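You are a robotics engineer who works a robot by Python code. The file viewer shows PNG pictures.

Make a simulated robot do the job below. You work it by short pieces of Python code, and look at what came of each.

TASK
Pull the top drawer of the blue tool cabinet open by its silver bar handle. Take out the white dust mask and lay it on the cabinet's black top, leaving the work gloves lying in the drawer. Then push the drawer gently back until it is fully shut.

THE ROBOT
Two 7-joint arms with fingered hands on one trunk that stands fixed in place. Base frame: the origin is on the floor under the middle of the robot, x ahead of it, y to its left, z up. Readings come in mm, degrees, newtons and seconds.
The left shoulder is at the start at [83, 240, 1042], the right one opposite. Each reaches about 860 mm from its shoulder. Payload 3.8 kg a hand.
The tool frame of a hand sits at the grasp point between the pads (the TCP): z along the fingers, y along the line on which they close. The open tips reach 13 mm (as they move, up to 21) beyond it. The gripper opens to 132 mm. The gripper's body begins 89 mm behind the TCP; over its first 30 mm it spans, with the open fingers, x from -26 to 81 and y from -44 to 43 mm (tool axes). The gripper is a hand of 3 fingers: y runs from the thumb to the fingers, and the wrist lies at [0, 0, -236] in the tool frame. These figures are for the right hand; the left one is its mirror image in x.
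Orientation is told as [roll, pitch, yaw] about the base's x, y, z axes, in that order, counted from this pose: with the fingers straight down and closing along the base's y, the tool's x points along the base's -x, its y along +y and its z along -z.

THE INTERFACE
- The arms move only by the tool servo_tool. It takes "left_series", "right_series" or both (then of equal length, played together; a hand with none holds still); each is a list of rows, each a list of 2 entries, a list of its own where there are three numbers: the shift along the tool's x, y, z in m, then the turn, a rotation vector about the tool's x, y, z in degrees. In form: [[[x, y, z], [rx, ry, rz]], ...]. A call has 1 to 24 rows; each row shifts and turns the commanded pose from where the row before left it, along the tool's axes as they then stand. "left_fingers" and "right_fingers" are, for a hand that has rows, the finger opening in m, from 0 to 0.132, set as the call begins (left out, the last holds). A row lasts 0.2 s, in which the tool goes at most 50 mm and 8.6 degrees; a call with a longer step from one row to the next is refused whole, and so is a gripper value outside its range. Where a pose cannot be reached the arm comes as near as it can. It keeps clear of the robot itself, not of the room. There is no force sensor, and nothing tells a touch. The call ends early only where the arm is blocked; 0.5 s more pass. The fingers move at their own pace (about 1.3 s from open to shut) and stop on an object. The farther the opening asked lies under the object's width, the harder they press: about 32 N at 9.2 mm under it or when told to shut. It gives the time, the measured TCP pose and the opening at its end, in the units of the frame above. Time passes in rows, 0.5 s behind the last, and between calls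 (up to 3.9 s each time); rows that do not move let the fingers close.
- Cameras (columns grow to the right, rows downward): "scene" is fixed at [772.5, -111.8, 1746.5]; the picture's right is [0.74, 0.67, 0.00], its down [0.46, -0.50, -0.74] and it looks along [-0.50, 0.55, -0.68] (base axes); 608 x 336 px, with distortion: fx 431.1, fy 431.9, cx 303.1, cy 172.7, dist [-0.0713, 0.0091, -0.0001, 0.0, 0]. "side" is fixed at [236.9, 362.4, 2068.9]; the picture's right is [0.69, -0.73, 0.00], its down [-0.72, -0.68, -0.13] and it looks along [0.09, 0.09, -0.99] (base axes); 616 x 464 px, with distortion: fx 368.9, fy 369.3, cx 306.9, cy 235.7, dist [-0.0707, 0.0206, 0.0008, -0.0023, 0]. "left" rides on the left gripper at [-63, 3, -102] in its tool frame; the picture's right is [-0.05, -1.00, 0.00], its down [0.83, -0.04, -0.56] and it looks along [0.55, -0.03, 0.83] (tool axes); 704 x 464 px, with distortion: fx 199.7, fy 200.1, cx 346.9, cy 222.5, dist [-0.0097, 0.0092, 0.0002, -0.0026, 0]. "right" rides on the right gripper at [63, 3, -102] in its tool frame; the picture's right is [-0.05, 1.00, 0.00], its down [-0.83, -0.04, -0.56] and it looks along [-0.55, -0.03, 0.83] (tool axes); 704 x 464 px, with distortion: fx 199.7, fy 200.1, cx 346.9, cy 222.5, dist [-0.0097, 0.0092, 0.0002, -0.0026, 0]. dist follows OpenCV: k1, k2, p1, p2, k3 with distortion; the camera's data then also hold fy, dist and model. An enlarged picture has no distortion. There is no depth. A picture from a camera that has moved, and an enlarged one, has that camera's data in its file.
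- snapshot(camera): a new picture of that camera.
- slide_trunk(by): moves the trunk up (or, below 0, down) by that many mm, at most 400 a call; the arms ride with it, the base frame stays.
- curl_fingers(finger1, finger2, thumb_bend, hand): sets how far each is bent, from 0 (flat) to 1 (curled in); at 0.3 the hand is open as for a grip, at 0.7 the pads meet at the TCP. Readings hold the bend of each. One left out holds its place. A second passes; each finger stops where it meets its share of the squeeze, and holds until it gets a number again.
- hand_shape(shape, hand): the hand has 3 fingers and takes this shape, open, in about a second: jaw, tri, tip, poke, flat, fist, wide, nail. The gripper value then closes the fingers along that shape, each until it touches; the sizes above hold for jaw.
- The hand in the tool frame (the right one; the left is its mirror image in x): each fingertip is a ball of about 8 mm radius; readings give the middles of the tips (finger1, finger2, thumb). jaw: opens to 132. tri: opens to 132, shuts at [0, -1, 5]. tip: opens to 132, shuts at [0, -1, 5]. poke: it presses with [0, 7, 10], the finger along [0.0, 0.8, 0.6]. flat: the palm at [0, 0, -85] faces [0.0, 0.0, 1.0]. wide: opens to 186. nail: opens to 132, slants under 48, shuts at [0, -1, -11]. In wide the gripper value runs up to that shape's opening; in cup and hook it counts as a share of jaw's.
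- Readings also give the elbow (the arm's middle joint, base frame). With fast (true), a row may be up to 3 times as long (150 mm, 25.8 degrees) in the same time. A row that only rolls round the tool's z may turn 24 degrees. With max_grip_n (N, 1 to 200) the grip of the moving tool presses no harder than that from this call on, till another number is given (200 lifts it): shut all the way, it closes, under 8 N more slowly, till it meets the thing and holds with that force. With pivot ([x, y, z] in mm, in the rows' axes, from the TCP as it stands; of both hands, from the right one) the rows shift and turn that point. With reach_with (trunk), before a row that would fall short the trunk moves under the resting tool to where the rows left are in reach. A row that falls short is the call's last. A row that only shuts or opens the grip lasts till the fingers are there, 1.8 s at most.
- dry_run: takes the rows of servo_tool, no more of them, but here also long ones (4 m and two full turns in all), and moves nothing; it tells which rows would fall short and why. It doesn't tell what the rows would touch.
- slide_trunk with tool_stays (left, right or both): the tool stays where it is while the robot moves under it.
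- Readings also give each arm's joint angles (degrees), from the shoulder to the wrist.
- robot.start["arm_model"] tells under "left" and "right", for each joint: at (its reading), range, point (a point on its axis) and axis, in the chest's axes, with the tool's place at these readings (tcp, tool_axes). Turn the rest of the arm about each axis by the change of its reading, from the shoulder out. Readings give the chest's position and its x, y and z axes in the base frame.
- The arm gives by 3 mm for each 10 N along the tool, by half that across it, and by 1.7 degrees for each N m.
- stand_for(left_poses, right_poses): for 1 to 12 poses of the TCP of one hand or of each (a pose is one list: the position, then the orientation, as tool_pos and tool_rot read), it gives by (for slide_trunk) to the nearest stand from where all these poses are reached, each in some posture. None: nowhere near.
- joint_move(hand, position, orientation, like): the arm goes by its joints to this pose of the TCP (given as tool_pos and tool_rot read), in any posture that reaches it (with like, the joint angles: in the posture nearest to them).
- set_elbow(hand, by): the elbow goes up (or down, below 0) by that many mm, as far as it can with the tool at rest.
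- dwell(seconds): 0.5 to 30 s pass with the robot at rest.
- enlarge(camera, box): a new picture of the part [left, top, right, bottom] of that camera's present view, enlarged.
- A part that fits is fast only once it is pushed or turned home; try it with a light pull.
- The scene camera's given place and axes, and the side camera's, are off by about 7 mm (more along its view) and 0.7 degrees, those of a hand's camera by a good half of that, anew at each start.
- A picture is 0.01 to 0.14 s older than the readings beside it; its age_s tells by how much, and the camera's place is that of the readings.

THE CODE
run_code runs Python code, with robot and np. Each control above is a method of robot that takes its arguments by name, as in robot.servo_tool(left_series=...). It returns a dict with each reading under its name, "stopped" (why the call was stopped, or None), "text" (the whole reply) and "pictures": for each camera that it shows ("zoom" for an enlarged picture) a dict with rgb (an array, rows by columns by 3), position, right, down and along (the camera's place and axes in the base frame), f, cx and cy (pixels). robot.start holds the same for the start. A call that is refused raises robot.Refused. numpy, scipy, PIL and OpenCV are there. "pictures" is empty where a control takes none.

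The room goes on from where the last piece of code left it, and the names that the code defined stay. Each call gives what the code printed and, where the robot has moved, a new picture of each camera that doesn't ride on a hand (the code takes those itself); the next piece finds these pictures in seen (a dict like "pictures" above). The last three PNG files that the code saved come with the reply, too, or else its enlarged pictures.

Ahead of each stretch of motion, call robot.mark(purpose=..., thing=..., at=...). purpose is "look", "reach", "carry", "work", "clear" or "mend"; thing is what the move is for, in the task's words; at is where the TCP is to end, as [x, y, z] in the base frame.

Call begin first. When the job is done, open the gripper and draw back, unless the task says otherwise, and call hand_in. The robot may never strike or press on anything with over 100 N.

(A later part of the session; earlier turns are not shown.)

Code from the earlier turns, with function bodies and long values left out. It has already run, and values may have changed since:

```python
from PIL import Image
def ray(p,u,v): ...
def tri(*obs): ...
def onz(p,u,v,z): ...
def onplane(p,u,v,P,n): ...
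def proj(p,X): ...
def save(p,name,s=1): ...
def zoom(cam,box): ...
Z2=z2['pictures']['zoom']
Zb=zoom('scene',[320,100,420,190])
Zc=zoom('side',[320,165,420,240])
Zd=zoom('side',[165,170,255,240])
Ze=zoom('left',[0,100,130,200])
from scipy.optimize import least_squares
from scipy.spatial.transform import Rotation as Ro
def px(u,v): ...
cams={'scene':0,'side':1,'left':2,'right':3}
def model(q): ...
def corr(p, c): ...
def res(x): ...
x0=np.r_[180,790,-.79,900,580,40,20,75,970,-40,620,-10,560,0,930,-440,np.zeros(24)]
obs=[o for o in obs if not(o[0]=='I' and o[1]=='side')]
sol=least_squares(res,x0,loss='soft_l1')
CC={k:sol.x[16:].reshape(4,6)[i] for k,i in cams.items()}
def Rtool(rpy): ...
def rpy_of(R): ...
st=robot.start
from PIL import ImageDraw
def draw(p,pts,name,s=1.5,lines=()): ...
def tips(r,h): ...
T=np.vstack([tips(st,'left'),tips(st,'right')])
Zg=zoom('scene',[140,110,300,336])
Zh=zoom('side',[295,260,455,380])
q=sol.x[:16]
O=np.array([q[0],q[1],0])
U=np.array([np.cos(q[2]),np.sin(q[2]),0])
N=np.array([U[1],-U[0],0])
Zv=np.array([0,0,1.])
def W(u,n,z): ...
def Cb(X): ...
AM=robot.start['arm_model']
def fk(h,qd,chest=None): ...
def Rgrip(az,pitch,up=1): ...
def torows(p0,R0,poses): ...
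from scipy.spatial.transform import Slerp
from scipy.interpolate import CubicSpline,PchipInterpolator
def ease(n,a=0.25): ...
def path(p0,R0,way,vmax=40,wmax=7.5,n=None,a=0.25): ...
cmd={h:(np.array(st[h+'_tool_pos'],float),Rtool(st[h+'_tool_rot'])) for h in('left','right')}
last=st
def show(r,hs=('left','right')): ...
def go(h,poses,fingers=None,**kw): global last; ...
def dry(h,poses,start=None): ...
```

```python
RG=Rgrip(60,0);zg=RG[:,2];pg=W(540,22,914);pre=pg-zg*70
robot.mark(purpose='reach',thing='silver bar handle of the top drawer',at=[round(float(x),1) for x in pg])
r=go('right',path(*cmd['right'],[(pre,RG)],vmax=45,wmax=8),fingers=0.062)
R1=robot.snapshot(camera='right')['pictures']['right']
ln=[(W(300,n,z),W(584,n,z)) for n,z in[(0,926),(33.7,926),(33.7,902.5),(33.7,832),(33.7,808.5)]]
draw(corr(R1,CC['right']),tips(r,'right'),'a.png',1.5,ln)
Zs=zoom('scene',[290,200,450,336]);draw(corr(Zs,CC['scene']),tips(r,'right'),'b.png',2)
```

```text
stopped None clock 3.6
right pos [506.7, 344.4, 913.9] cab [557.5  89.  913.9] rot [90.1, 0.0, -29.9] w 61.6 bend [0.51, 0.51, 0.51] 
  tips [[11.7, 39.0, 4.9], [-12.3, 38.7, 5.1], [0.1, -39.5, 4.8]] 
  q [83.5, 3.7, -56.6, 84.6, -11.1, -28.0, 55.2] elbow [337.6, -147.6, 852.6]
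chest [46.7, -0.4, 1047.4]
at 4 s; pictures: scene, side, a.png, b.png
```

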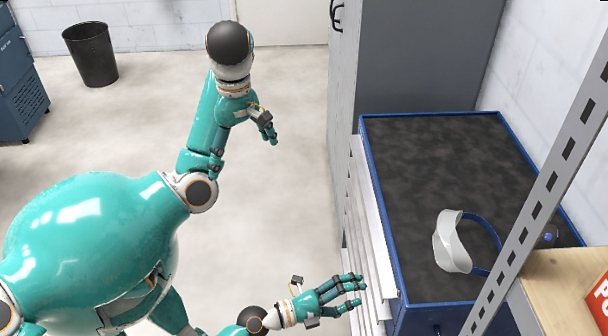

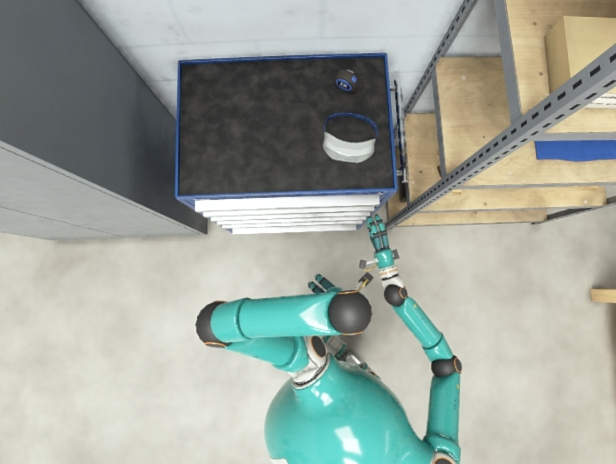

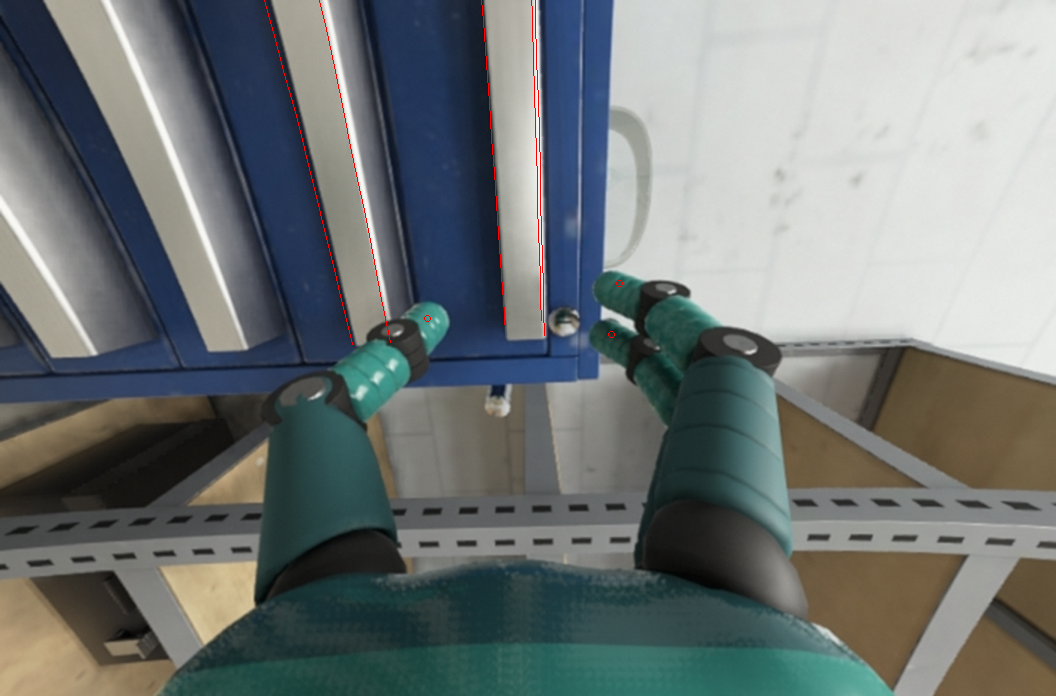

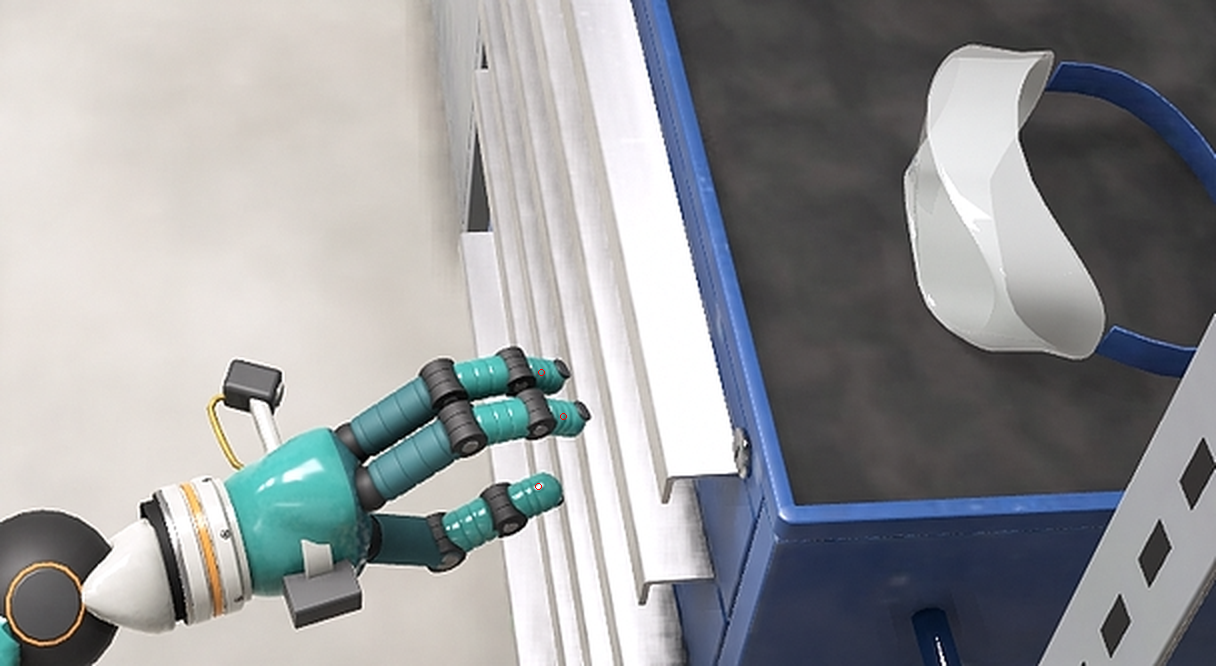

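```python
pg=W(540,21.5,916.5)
robot.mark(purpose='reach',thing='silver bar handle of the top drawer',at=[round(float(x),1) for x in pg])
r=go('right',path(*cmd['right'],[(pg,RG)],vmax=18))
r=go('right',[cmd['right']],fingers=0.0)
R2=robot.snapshot(camera='right')['pictures']['right']
draw(corr(R2,CC['right']),tips(r,'right'),'a.png',1.5,ln)
Zs=zoom('scene',[320,240,430,336]);draw(corr(Zs,CC['scene']),tips(r,'right'),'b.png',2)
print([Cb(t) for t in tips(r,'right')])
```

```text
stopped None clock 5.0
right pos [542.0, 405.4, 918.1] cab [539.5  20.9 918.1] rot [90.2, -0.1, -29.9] w 61.6 bend [0.51, 0.51, 0.51] 
  tips [[11.7, 39.0, 4.9], [-12.3, 38.7, 5.1], [0.1, -39.5, 4.8]] 
  q [91.0, -7.7, -51.7, 61.0, -13.3, -17.6, 55.9] elbow [327.4, -81.2, 889.0]
chest [46.7, -0.6, 1047.2]
stopped None clock 7.5
right pos [543.9, 407.0, 916.2] cab [539.7  18.4 916.2] rot [91.0, 0.0, -29.8] w 16.5 bend [0.65, 0.66, 0.69] 
  tips [[11.9, 16.8, 4.9], [-12.4, 17.0, 2.2], [0.5, -7.0, 1.9]] 
  q [90.3, -8.5, -50.6, 59.9, -15.1, -16.2, 56.0] elbow [324.6, -81.5, 884.6]
chest [47.8, 0.1, 1047.7]
[array([527. ,  17.1, 933.1]), array([551.2,  13.3, 933.2]), array([538.7,  16.6, 909.2])]
at 8 s; pictures: scene, side, a.png, b.png
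```

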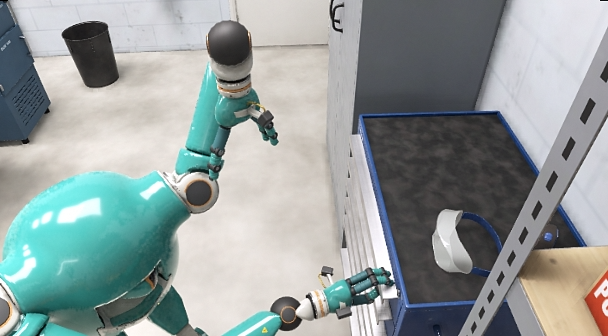

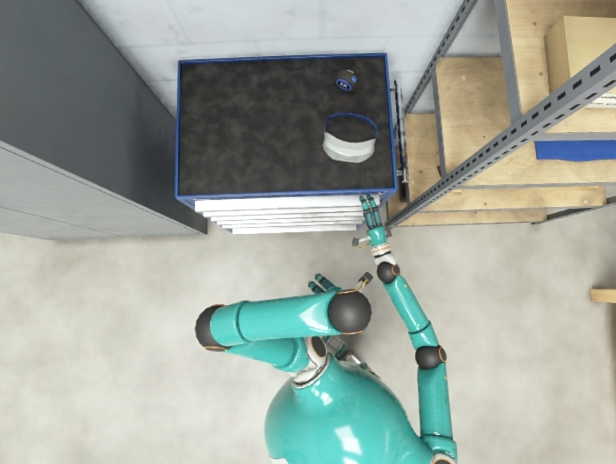

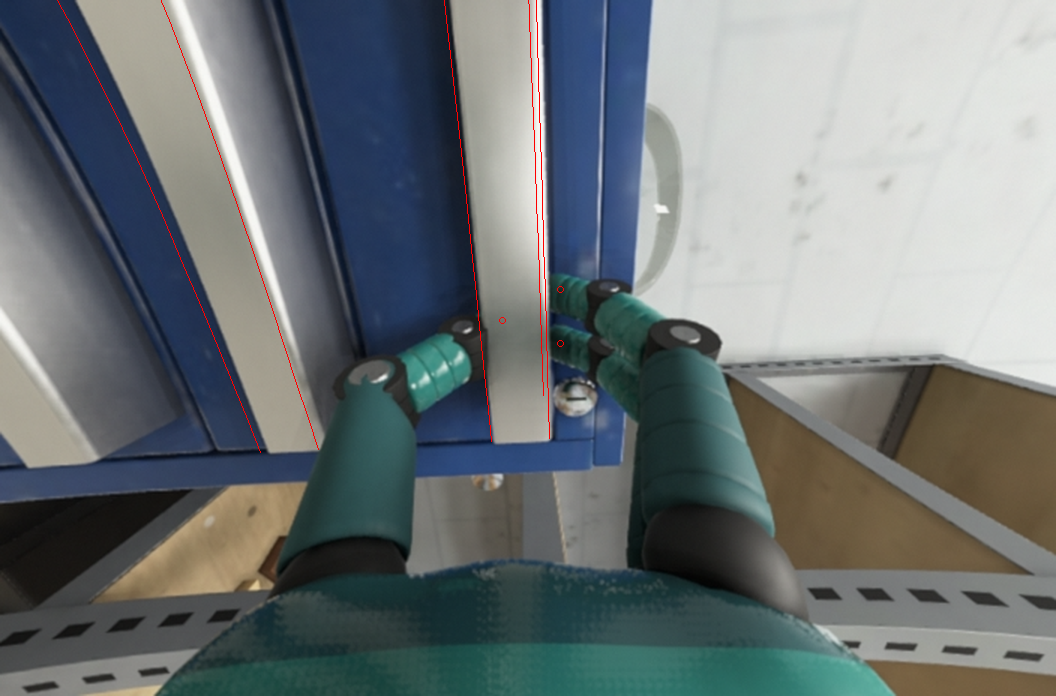

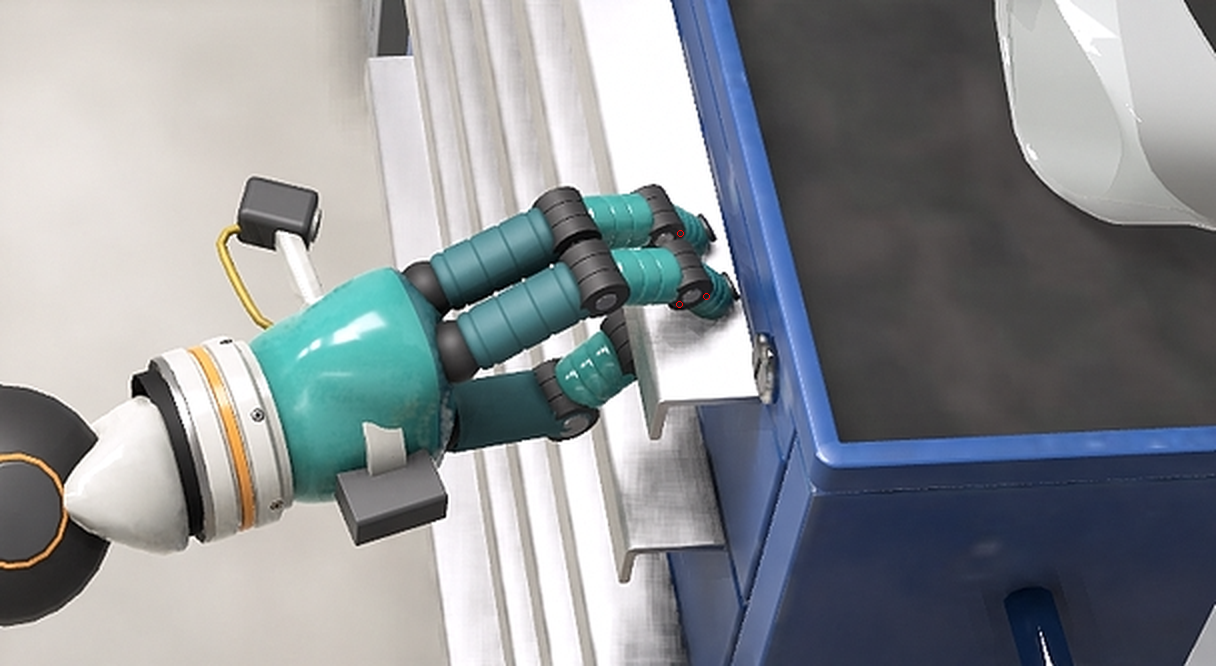

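```python
p1=W(540,21.5+240,916.5)
ps=path(*cmd['right'],[(p1,RG)],vmax=19,a=0.3);print(len(ps))
robot.mark(purpose='work',thing='top drawer, pulled open by its silver bar handle',at=[round(float(x),1) for x in p1])
r=go('right',ps)
R3=robot.snapshot(camera='right')['pictures']['right'];save(R3,'c.png',1.2)
Zs=zoom('scene',[230,110,450,336]);save(Zs,'b.png',2.5)
Zt=zoom('side',[160,160,420,330]);save(Zt,'a.png',1.8)
print([Cb(t) for t in tips(r,'right')])
```

```text
17
stopped None clock 11.3
right pos [373.3, 237.6, 916.0] cab [538.4 258.8 916. ] rot [91.2, 0.0, -29.7] w 14.9 bend [0.66, 0.66, 0.72] 
  tips [[11.7, 16.4, 4.8], [-12.1, 17.0, 1.4], [-0.3, -7.2, 2.1]] 
  q [66.1, 15.0, -62.9, 123.9, -17.7, -47.8, 50.3] elbow [288.7, -236.6, 782.4]
chest [47.5, -0.1, 1047.9]
[array([525.9, 257.6, 932.5]), array([549.8, 254.7, 933. ]), array([538.1, 256.6, 908.8])]
at 11 s; pictures: scene, side, c.png, b.png, a.png
```

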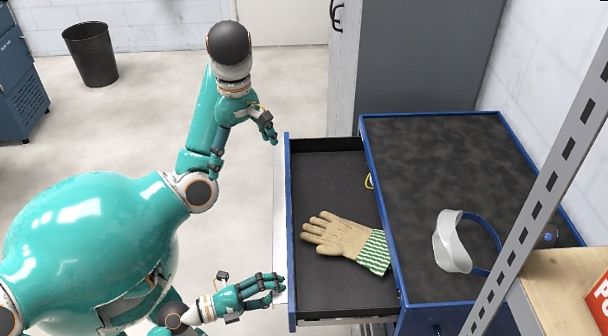

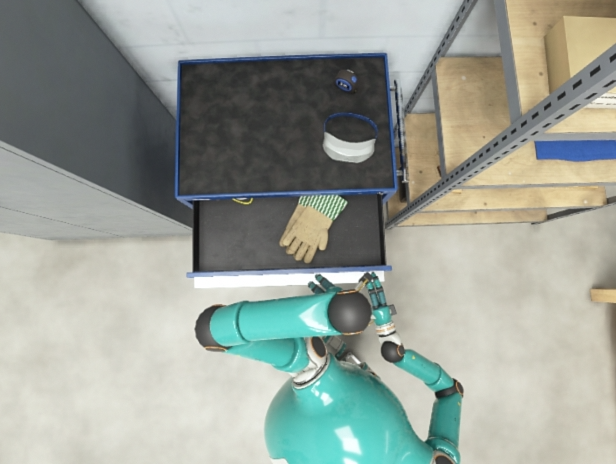

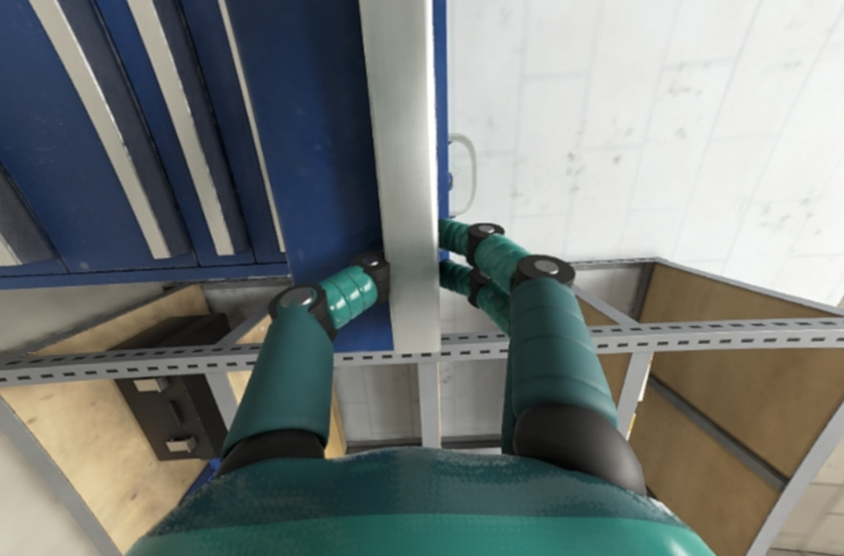

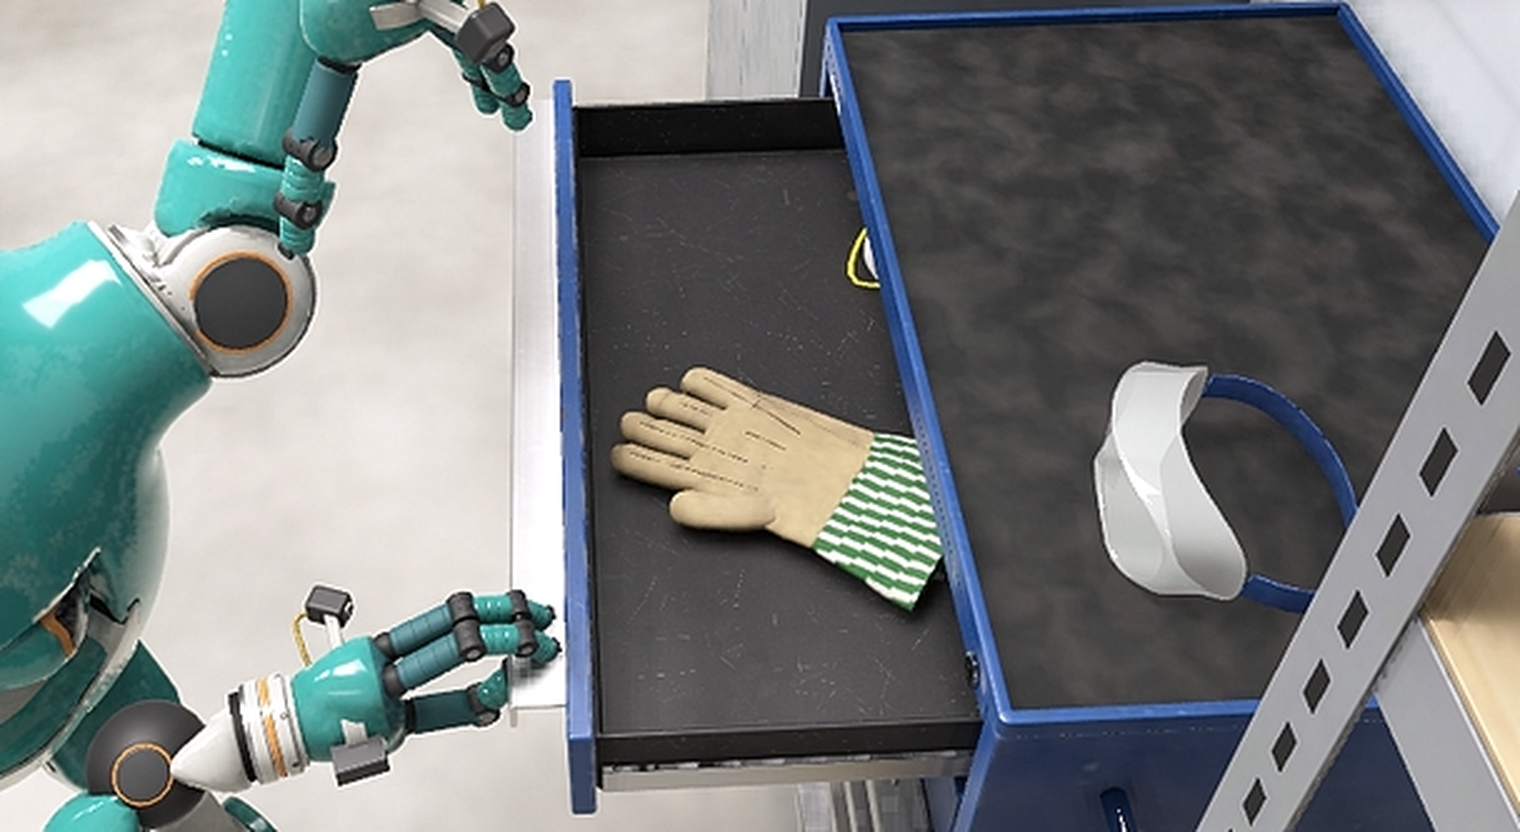

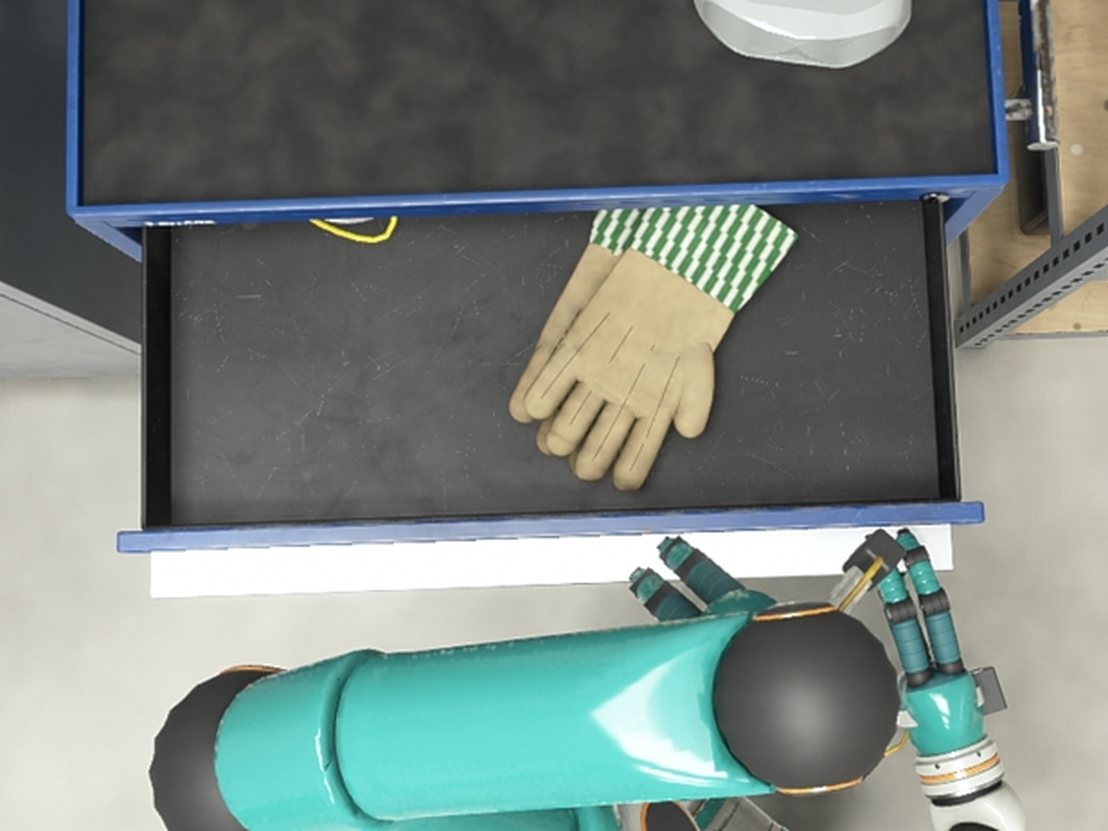

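```python
Zs_=corr(Zs,CC['scene']);Zt_=corr(Zt,CC['side'])
def P(s,u,v): return((u+.5)/s-.5,(v+.5)/s-.5)
def tric(*o):
    X,e=tri(*o);return Cb(X),e
print('floor front left',tric((Zs_,*P(2.5,580,157)),(Zt_,*P(1.8,172,522))))
print('strap tip',tric((Zs_,*P(2.5,852,281)),(Zt_,*P(1.8,384,239))))
print('panel left front top',tric((Zs_,*P(2.5,555,81)),(Zt_,*P(1.8,118,551))))
print('panel right front top',tric((Zs_,*P(2.5,568,740)),(Zt_,*P(1.8,984,519))))
print('cuff',tric((Zs_,*P(2.5,912,608)),(Zt_,*P(1.8,798,238))))
print('floor left edge',[Cb(onplane(Zs_,*P(2.5,u,v),W(3,0,0),U)) for u,v in[(580,157),(840,148),(580,106)]])
L1=robot.snapshot(camera='left')['pictures']['left'];save(L1,'a.png',1.5)
Zl=zoom('left',[0,0,200,140]);save(Zl,'b.png',1.5)
for az in(60,63,66,70):
    print(az);dry('right',[(W(540,n,916.5),Rgrip(min(az,60+(n-261)/120*(az-60)),0)) for n in(280,300,320,340,350,360,370,380,390,400,410,420,430)])
print(robot.stand_for(right_poses=[[list(map(float,W(540,n,916.5))),list(map(float,rpy_of(RG)))] for n in(21,260,420)])['text'])
```

```text
floor front left (array([ -5.2, 218.6, 855.7]), [1.7, 1.7])
strap tip (array([162. ,  -1.1, 852. ]), [0.8, 0.8])
panel left front top (array([-23.1, 239.8, 928.1]), [0.3, 0.3])
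panel right front top (array([607.7, 239.5, 926.8]), [1.5, 1.5])
cuff (array([489.2,  11.9, 867.4]), [0.3, 0.3])
floor left edge [array([  3. , 220.4, 862.4]), array([  3. , -12.9, 862.9]), array([  3. , 219. , 919.9])]
60
13 right hand would fall short: row 6, 7, 8, 9, 10, 11, 12, 13 (row 6: the arm would meet the robot's body; short by 9.0 mm and 0.0 degrees; the last pose is in reach with the trunk moved by 100.0 mm; with reach_with the robot looks for a place from which the rows are in reach)
63
13 right hand would fall short: row 8, 9, 10, 11, 12, 13 (row 8: joint 4 at its end (1 is at the shoulder); short by 9.0 mm and 0.0 degrees; the last pose is in reach with the trunk moved by 100.0 mm; with reach_with the robot looks for a place from which the rows are in reach)
66
13 right hand would fall short: row 8, 9, 10, 11, 12, 13 (row 8: joint 4 at its end (1 is at the shoulder); short by 9.0 mm and 0.0 degrees; the last pose is in reach with the trunk moved by 100.0 mm; with reach_with the robot looks for a place from which the rows are in reach)
70
13 right hand would fall short: row 8, 9, 10, 11, 12, 13 (row 8: joint 4 at its end (1 is at the shoulder); short by 9.0 mm and 1.0 degrees; the last pose is in reach with the trunk moved by 100.0 mm; with reach_with the robot looks for a place from which the rows are in reach)
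Traceback (most recent call last):
  File "code12", line 16, in <module>
    print(robot.stand_for(right_poses=[[list(map(float,W(540,n,916.5))),list(map(float,rpy_of(RG)))] for n in(21,260,420)])['text'])
          ~~~~~~~~~~~~~~~^^^^^^^^^^^^^^^^^^^^^^^^^^^^^^^^^^^^^^^^^^^^^^^^^^^^^^^^^^^^^^^^^^^^^^^^^^^^^^^^^^^^^^^^^^^^^^^^^^
Refused: a pose must be a list of 6 entries
at 11 s; pictures: scene, side, a.png, b.png
```

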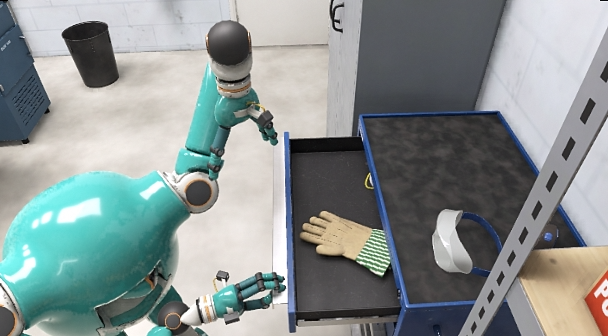

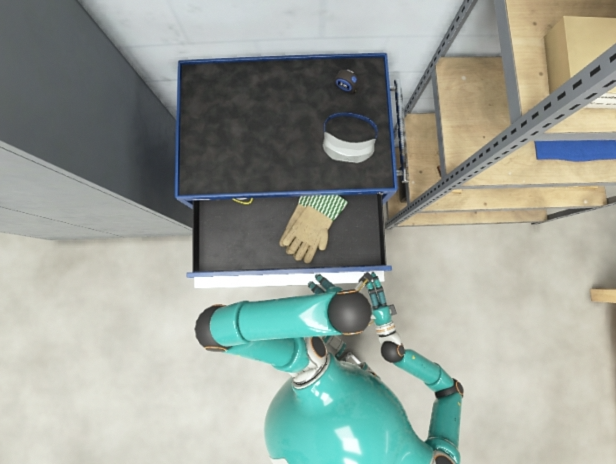

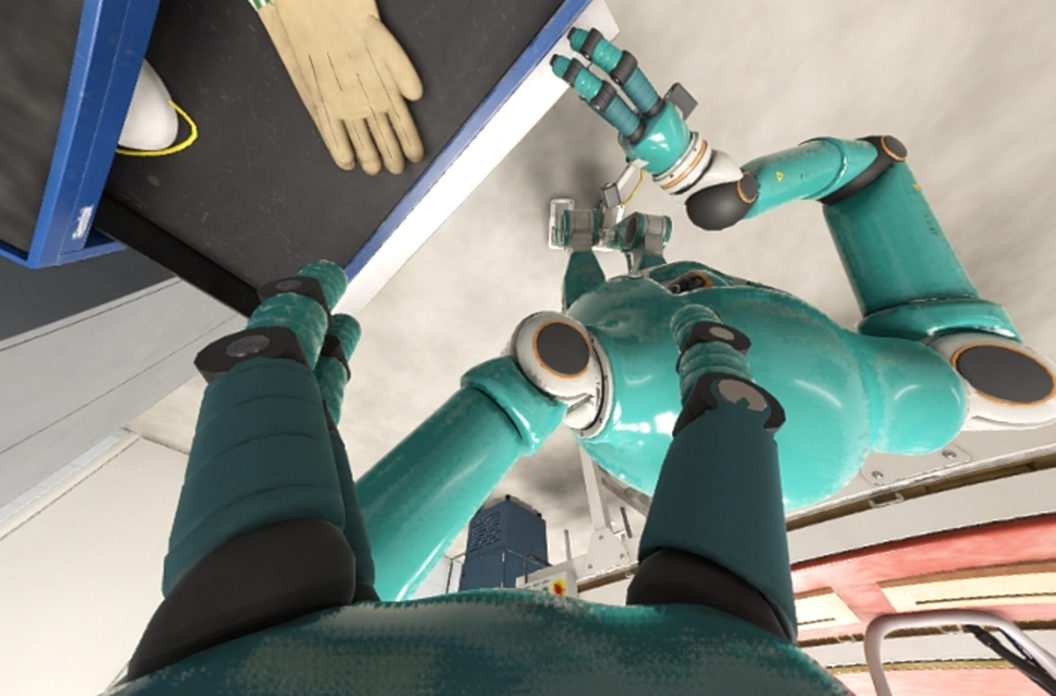

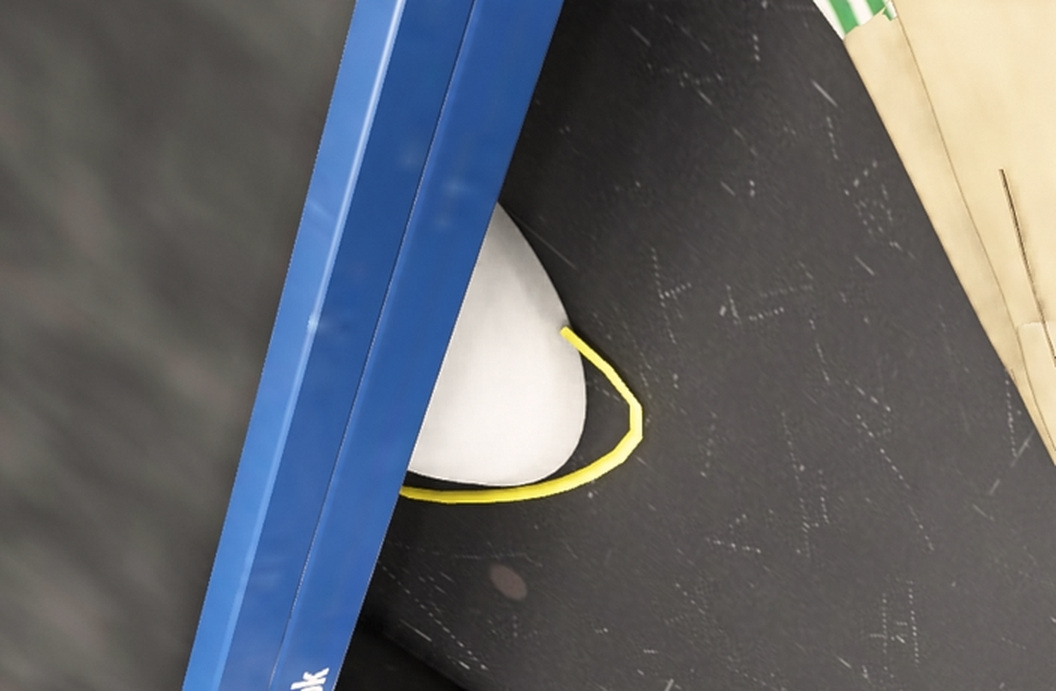

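```python
Zl_=corr(Zl,CC['left'])
print('strap tip',tric((Zs_,*P(2.5,852,281)),(Zt_,*P(1.8,384,239)),(Zl_,*P(1.5,637,420))))
for u,v in[(500,204),(535,255),(565,320),(583,375),(585,420),(575,455),(550,478),(510,485),(460,481),(408,470)]:
    print(Cb(onz(Zl_,*P(1.5,u,v),857)))
def pose6(p,R):return [float(x) for x in list(p)+list(rpy_of(R))]
for ns in[(21,260,380),(21,260,400),(21,260,420),(260,400),(260,420)]:
    print(ns,robot.stand_for(right_poses=[pose6(W(540,n,916.5),RG) for n in ns])['text'].split('\n')[0])
for az,pi in[(64,0),(64,4),(66,8),(70,8),(75,0)]:
    print(az,pi);dry('right',[(W(540,n,916.5),Rgrip(min(az,60+(n-261)/100*(az-60)),min(pi,(n-261)/100*pi))) for n in(280,300,320,340,350,360,370,380,390,400,410,420,430)])
```

```text
strap tip (array([161.6,  -0.9, 852.9]), [1.3, 1.0, 1.4])
[196.5 -52.5 857. ]
[189.8 -40.1 857. ]
[176.8 -27.1 857. ]
[163.1 -17.3 857. ]
[147.8 -12.2 857. ]
[132.1 -11.  857. ]
[116.1 -15.1 857. ]
[101.6 -25.  857. ]
[ 88.5 -38.6 857. ]
[ 77.8 -53.3 857. ]
(21, 260, 380) by: None
(21, 260, 400) by: None
(21, 260, 420) by: None
(260, 400) by: 100.0
(260, 420) by: 100.0
64 0
13 right hand would fall short: row 8, 9, 10, 11, 12, 13 (row 8: joint 4 at its end (1 is at the shoulder); short by 9.0 mm and 0.0 degrees; the last pose is in reach with the trunk moved by 100.0 mm; with reach_with the robot looks for a place from which the rows are in reach)
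64 4
13 right hand would fall short: row 7, 8, 9, 10, 11, 12, 13 (row 7: joint 4 at its end (1 is at the shoulder); short by 9.0 mm and 0.0 degrees; the last pose is in reach with the trunk moved by 100.0 mm; with reach_with the robot looks for a place from which the rows are in reach)
66 8
13 right hand would fall short: row 6, 7, 8, 9, 10, 11, 12, 13 (row 6: joint 4 at its end (1 is at the shoulder); short by 5.0 mm and 1.0 degrees; the last pose is in reach with the trunk moved by 100.0 mm; with reach_with the robot looks for a place from which the rows are in reach)
70 8
13 right hand would fall short: row 7, 8, 9, 10, 11, 12, 13 (row 7: joint 4 at its end (1 is at the shoulder); short by 9.0 mm and 0.0 degrees; the last pose is in reach with the trunk moved by 100.0 mm; with reach_with the robot looks for a place from which the rows are in reach)
75 0
13 right hand would fall short: row 9, 10, 11, 12, 13 (row 9: joint 4 at its end (1 is at the shoulder); short by 9.0 mm and 0.0 degrees; the last pose is in reach with the trunk moved by 50.0 mm; with reach_with the robot looks for a place from which the rows are in reach)
at 11 s; pictures: scene, side
```

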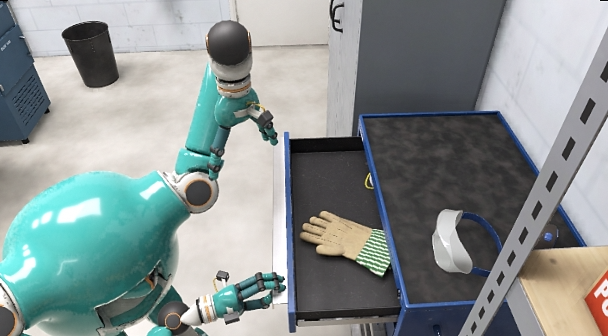

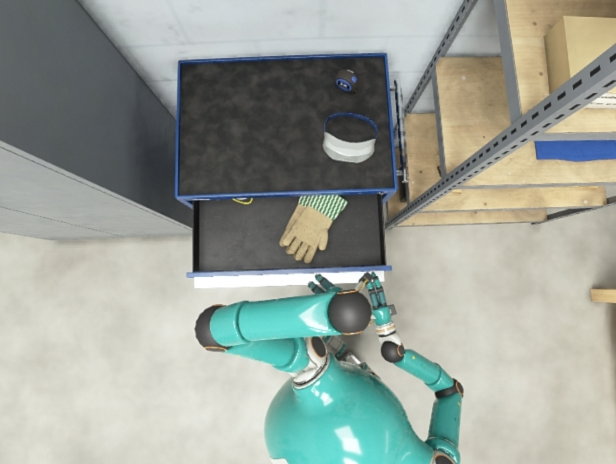

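```python
RG2=Rgrip(63.5,0);p2=W(540,367,916.5)
robot.mark(purpose='work',thing='top drawer, pulled open by its silver bar handle',at=[round(float(x),1) for x in p2])
r=go('right',path(*cmd['right'],[(W(540,332,916.5),Rgrip(62.3,0))],vmax=14))
if r['stopped'] is None and Cb(r['right_tool_pos'])[1]>325.5:
    r=go('right',path(*cmd['right'],[(p2,RG2)],vmax=9))
Zs=zoom('scene',[230,110,450,336]);save(Zs,'b.png',2)
Zt=zoom('side',[160,160,420,340]);save(Zt,'a.png',1.8)
Zl=zoom('left',[20,0,240,150]);save(Zl,'c.png',1.5)
print([Cb(t) for t in tips(r,'right')])
```

```text
stopped None clock 13.1
right pos [322.5, 187.7, 916.4] cab [537.6 330.  916.4] rot [91.1, 0.3, -27.8] w 13.8 bend [0.66, 0.66, 0.72] 
  tips [[11.7, 16.4, 4.8], [-12.1, 17.0, 1.4], [-0.3, -7.2, 2.1]] 
  q [60.4, 21.4, -66.2, 137.1, -19.3, -51.3, 48.5] elbow [264.7, -282.6, 768.7]
chest [47.5, -0.1, 1048.0]
stopped None clock 14.5
right pos [299.6, 162.9, 916.0] cab [538.8 363.8 916. ] rot [91.2, 0.1, -26.6] w 14.1 bend [0.66, 0.66, 0.72] 
  tips [[11.7, 16.4, 4.8], [-12.1, 17.0, 1.4], [-0.3, -7.2, 2.1]] 
  q [57.9, 25.3, -68.5, 143.0, -21.3, -52.1, 48.6] elbow [255.2, -306.1, 771.4]
chest [46.8, 0.4, 1047.6]
[array([526.4, 363.2, 932.5]), array([550., 359., 933.]), array([538.4, 361.5, 908.8])]
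at 14 s; pictures: scene, side, b.png, a.png, c.png
```

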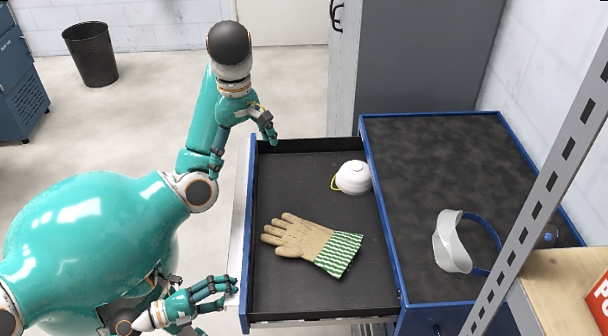

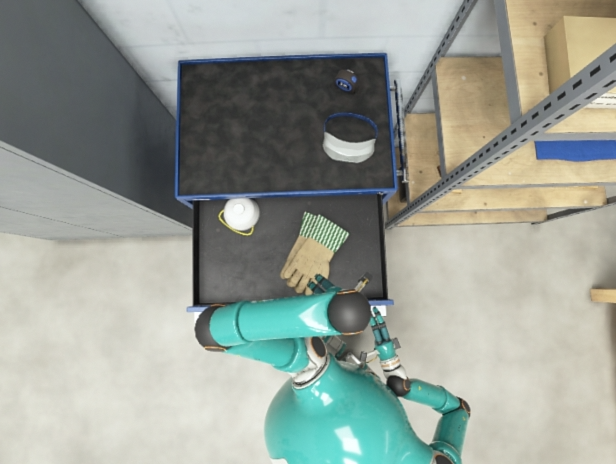

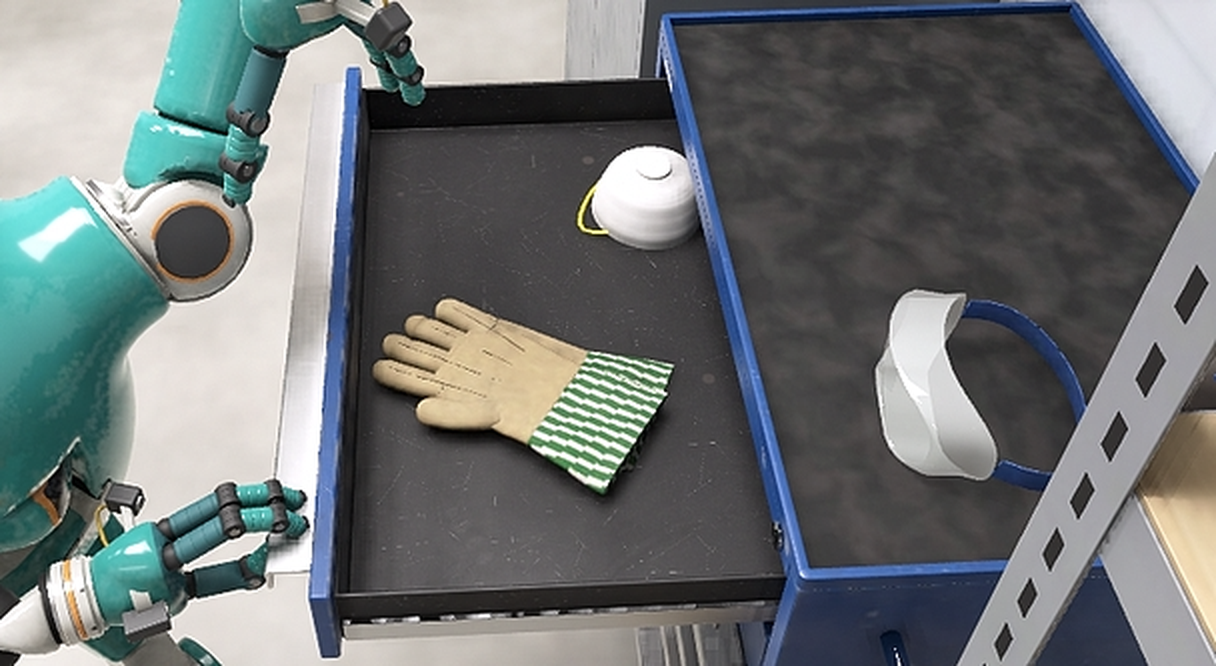

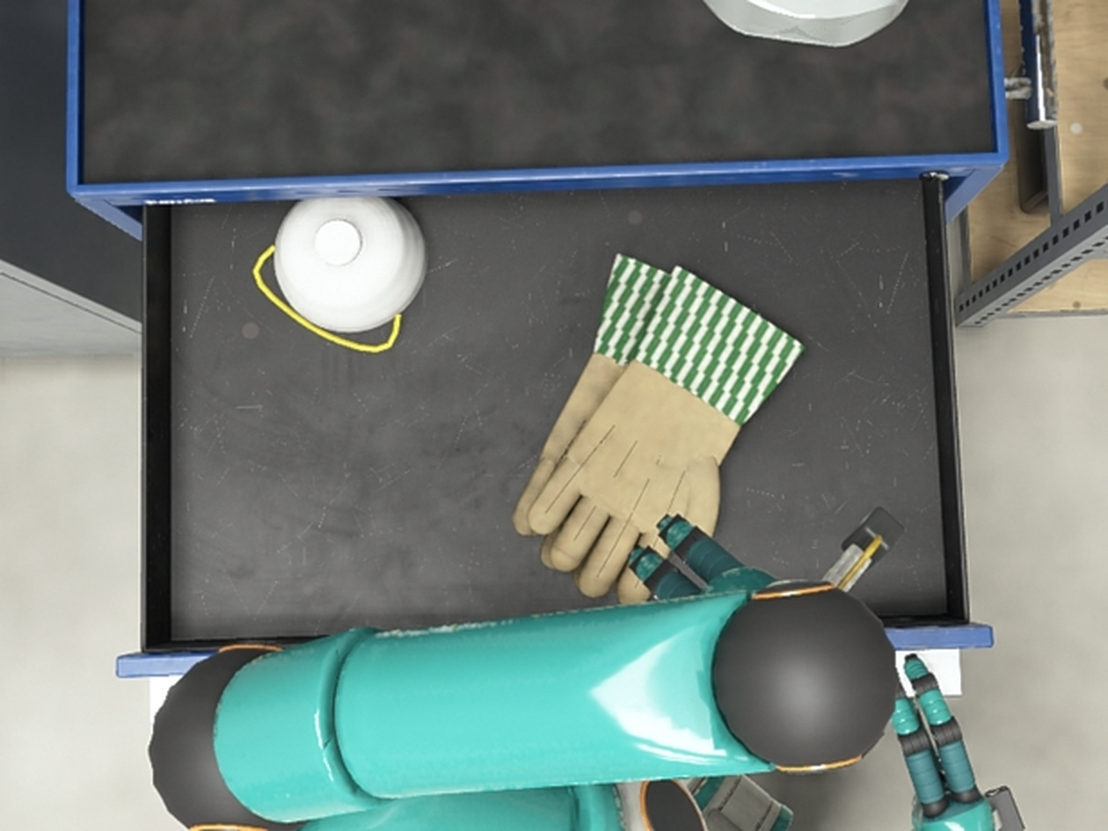

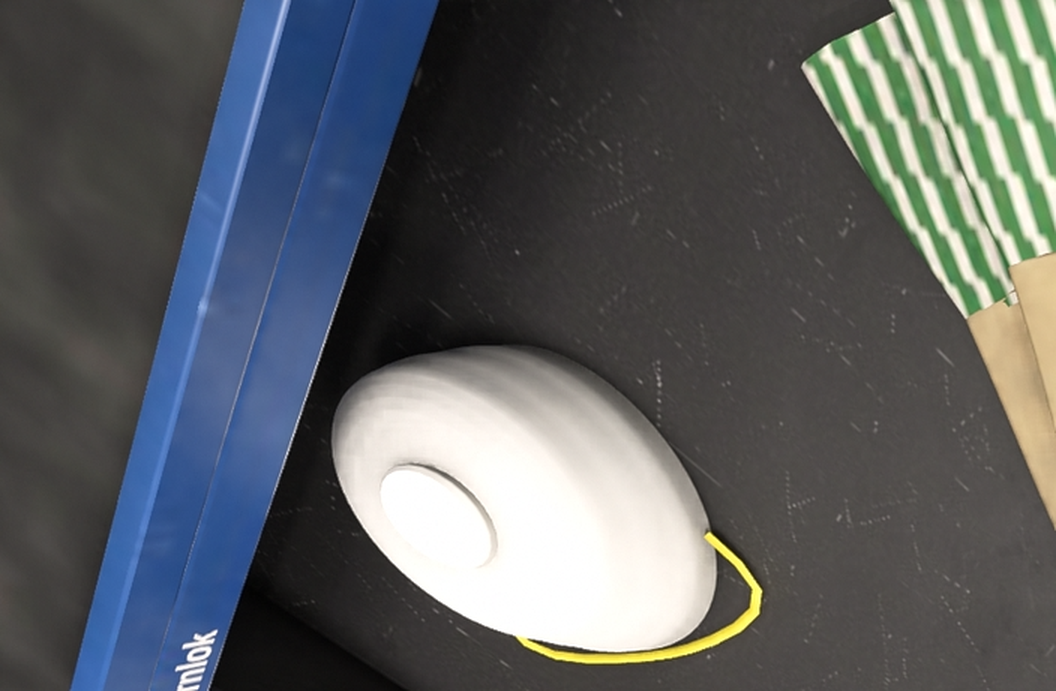

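```python
Ms=zoom('scene',[322,150,386,202]);save(Ms,'a.png',1.5)
Mt=zoom('side',[208,188,274,240]);save(Mt,'b.png',1.5)
print(Ms['rgb'].shape,Mt['rgb'].shape)
```

```text
(333, 608, 3) (462, 616, 3)
at 14 s; pictures: a.png, b.png
```

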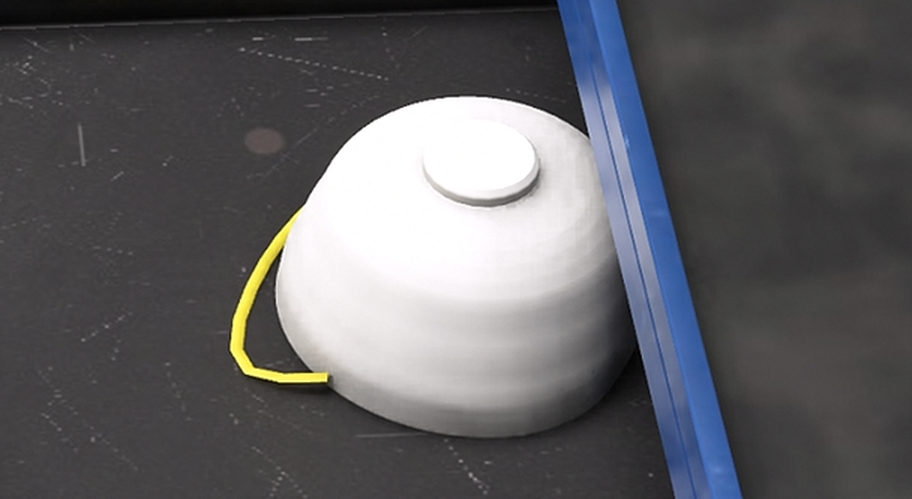

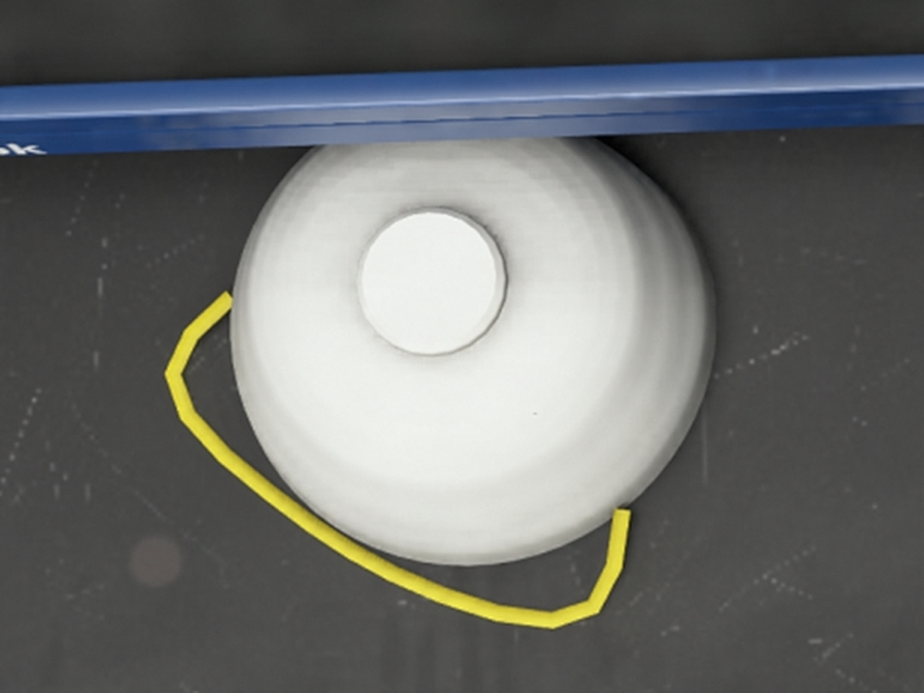

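```python
Ms_=corr(Ms,CC['scene']);Mt_=corr(Mt,CC['side']);Zl_=corr(Zl,CC['left'])
print('valve',tric((Ms_,*P(1.5,479,157)),(Mt_,*P(1.5,429,282)),(Zl_,*P(1.5,436,517))))
print('strap end',tric((Ms_,*P(1.5,327,378)),(Mt_,*P(1.5,622,511)),(Zl_,*P(1.5,708,536))))
print('spot',tric((Ms_,*P(1.5,263,141)),(Mt_,*P(1.5,155,561))))
print('strap corner',tric((Ms_,*P(1.5,247,370)),(Mt_,*P(1.5,596,608)),(Zl_,*P(1.5,758,590))))
zf=853
print('side outline',[Cb(onz(Mt_,*P(1.5,u,v),zf+2))[:2] for u,v in[(715,320),(700,410),(650,490),(560,547),(470,565),(380,552),(300,498),(245,410),(230,325),(255,225),(315,147),(690,220),(600,143)]])
print('scene outline',[Cb(onz(Ms_,*P(1.5,u,v),zf+2))[:2] for u,v in[(277,300),(300,355),(360,402),(430,428),(500,437),(570,420),(620,375)]])
# silhouette fit of a turned body with an elliptic plan
sil=[(Mt_,[(715,320),(700,410),(650,490),(560,547),(470,565),(380,552),(300,498),(245,410),(230,325),(255,225),(315,147),(690,220),(600,143)]),
(Ms_,[(277,300),(300,355),(360,402),(430,428),(500,437),(570,420),(620,375),(290,232),(315,185),(350,135),(400,107),(465,96),(530,105),(585,133)]),
(Zl_,[(332,435),(350,390),(410,357),(490,345),(560,355),(620,395),(670,455),(706,525),(716,580),(700,622),(650,648),(580,650),(500,630),(440,595),(380,540),(345,485)])]
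from scipy.spatial import ConvexHull
def body(x):
    cu,cn,a,b,th,k1,h1,k2,h2=x;t=np.linspace(0,2*np.pi,72,endpoint=False);out=[]
    for k,h in[(1,0),(k1,h1),(k2,h2)]:
        X=k*a*np.cos(t);Y=k*b*np.sin(t)
        out+= [W(cu+xx*np.cos(th)-yy*np.sin(th),cn+xx*np.sin(th)+yy*np.cos(th),zf+h) for xx,yy in zip(X,Y)]
    return np.array(out)
def rs(x):
    B=body(x);r=[]
    for p,pts in sil:
        H=ConvexHull(proj(p,B)).equations
        for u,v in pts:r.append((H[:,:2]@np.array(P(1.5,u,v))+H[:,2]).max())
    return np.r_[r,(x[5]-.92)*10,(x[7]-.75)*10,(x[6]-25)*.1]
f=least_squares(rs,[135,35,60,55,.5,.92,25,.75,45],diff_step=1e-3);print(np.round(f.x,2),f.fun)
```

```text
valve (array([136.2,  29.8, 912.6]), [0.2, 0.2, 0.3])
strap end (array([172.5,  78. , 856.2]), [0.6, 0.4, 0.9])
spot (array([ 54.8,  85.7, 850.1]), [0.1, 0.1])
strap corner (array([165.4, 101.9, 853.8]), [0.5, 0.3, 0.8])
side outline [array([196.9,  30.2]), array([192.7,  52.9]), array([179.8,  72.7]), array([157.1,  86.3]), array([134.6,  90.1]), array([112.2,  86. ]), array([92.3, 71.7]), array([78.7, 48.9]), array([75.1, 27.1]), array([81.6,  1.8]), array([ 96.8, -17.7]), array([191. ,   4.4]), array([168.7, -16.2])]
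scene outline [array([136.4,  89.7]), array([161.5,  85. ]), array([183.1,  68.7]), array([195.4,  48.7]), array([200.3,  27.8]), array([194.1,   5.4]), array([175.4, -13.1])]
[135.7  30.5  60.6  59.    0.2   0.9  19.1   0.8  41.9] [ 1.1  0.9  1.3 -0.2  0.6  2.9  1.3  0.3  0.1 -1.2  1.   3.1 -4.8 -0.4
 -0.7 -1.8 -0.2  3.7  3.5 -2.5  0.4 -1.3 -1.4 -1.1  0.2  1.4  1.5  2.8
  1.9 -0.2 -4.1  0.3 -1.  -4.1 -3.6 -0.5  0.4  0.3  1.2 -2.3 -4.  -2.1
  0.3  0.2  0.5 -0.6]
at 14 s; pictures: none, as the robot has not moved
```

```python
Zb_=corr(Zb,CC['scene']);Ze_=corr(Ze,CC['left'])
print('mat corner',tric((Zb_,*P(1.5,415,102)),(Ze_,*P(1.5,237,478))))
print('rim corner',tric((Zb_,*P(1.5,410,90)),(Ze_,*P(1.5,229,516))))
print([Cb(onplane(Zb_,*P(1.5,u,v),W(-41.1,0,0),U)) for u,v in[(415,102),(700,93),(900,87),(700,79)]])
print([Cb(onplane(Ze_,*P(1.5,u,v),W(-41.1,0,0),U)) for u,v in[(237,478),(5,352),(229,516),(5,393)]])
def Rmask(t):
    t=np.radians(t);z=-N*np.sin(t)-Zv*np.cos(t);y=-U;return np.stack([np.cross(y,z),y,z],1)
RM=Rmask(25);print(rpy_of(RM))
pm=W(136,30.5,878)+N*5*np.sin(np.radians(25));prem=pm-RM[:,2]*105
print(pm,prem,last['left_tool_pos'],last['left_tool_rot'],cmd['left'][0])
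ps=path(*cmd['left'],[(prem,RM)],vmax=45,wmax=8)
dry('left',ps+[(pm,RM),(pm+N*50+Zv*15,RM),(pm+N*60+Zv*140,RM),(W(160,-130,1020),RM),(W(160,-130,985),RM),(W(160,-80,1100),RM)])
```

```text
mat corner (array([-26.2,  -8.4, 968.2]), [0.9, 0.9])
rim corner (array([-38.9,  -7.3, 968.6]), [0.2, 0.2])
[array([-41.1, -11.4, 958.7]), array([ -41.1, -177. ,  958.9]), array([ -41.1, -294. ,  958.8]), array([ -41.1, -175.3,  968.7])]
[array([-41.1, -17.3, 956.6]), array([-41.1, -60.4, 957.1]), array([-41.1,  -8.6, 966.9]), array([-41.1, -50.5, 966.6])]
[  0.  -25.   45.1]
[247.9 681.8 878. ] [216.5 650.4 973.2] [245.0, 279.4, 1207.4] [0.0, 0.0, 0.0] [ 245.1  280.2 1208.7]
18 left hand would fall short: row 8, 9, 10, 11, 12, 13, 14, 15, 16 (row 8: joint 2, 6 at its end (1 is at the shoulder); short by 43.0 mm and 5.0 degrees; another posture of the arm reaches the last pose; with reach_with the robot looks for a place from which the rows are in reach)
at 14 s; pictures: scene, side
```

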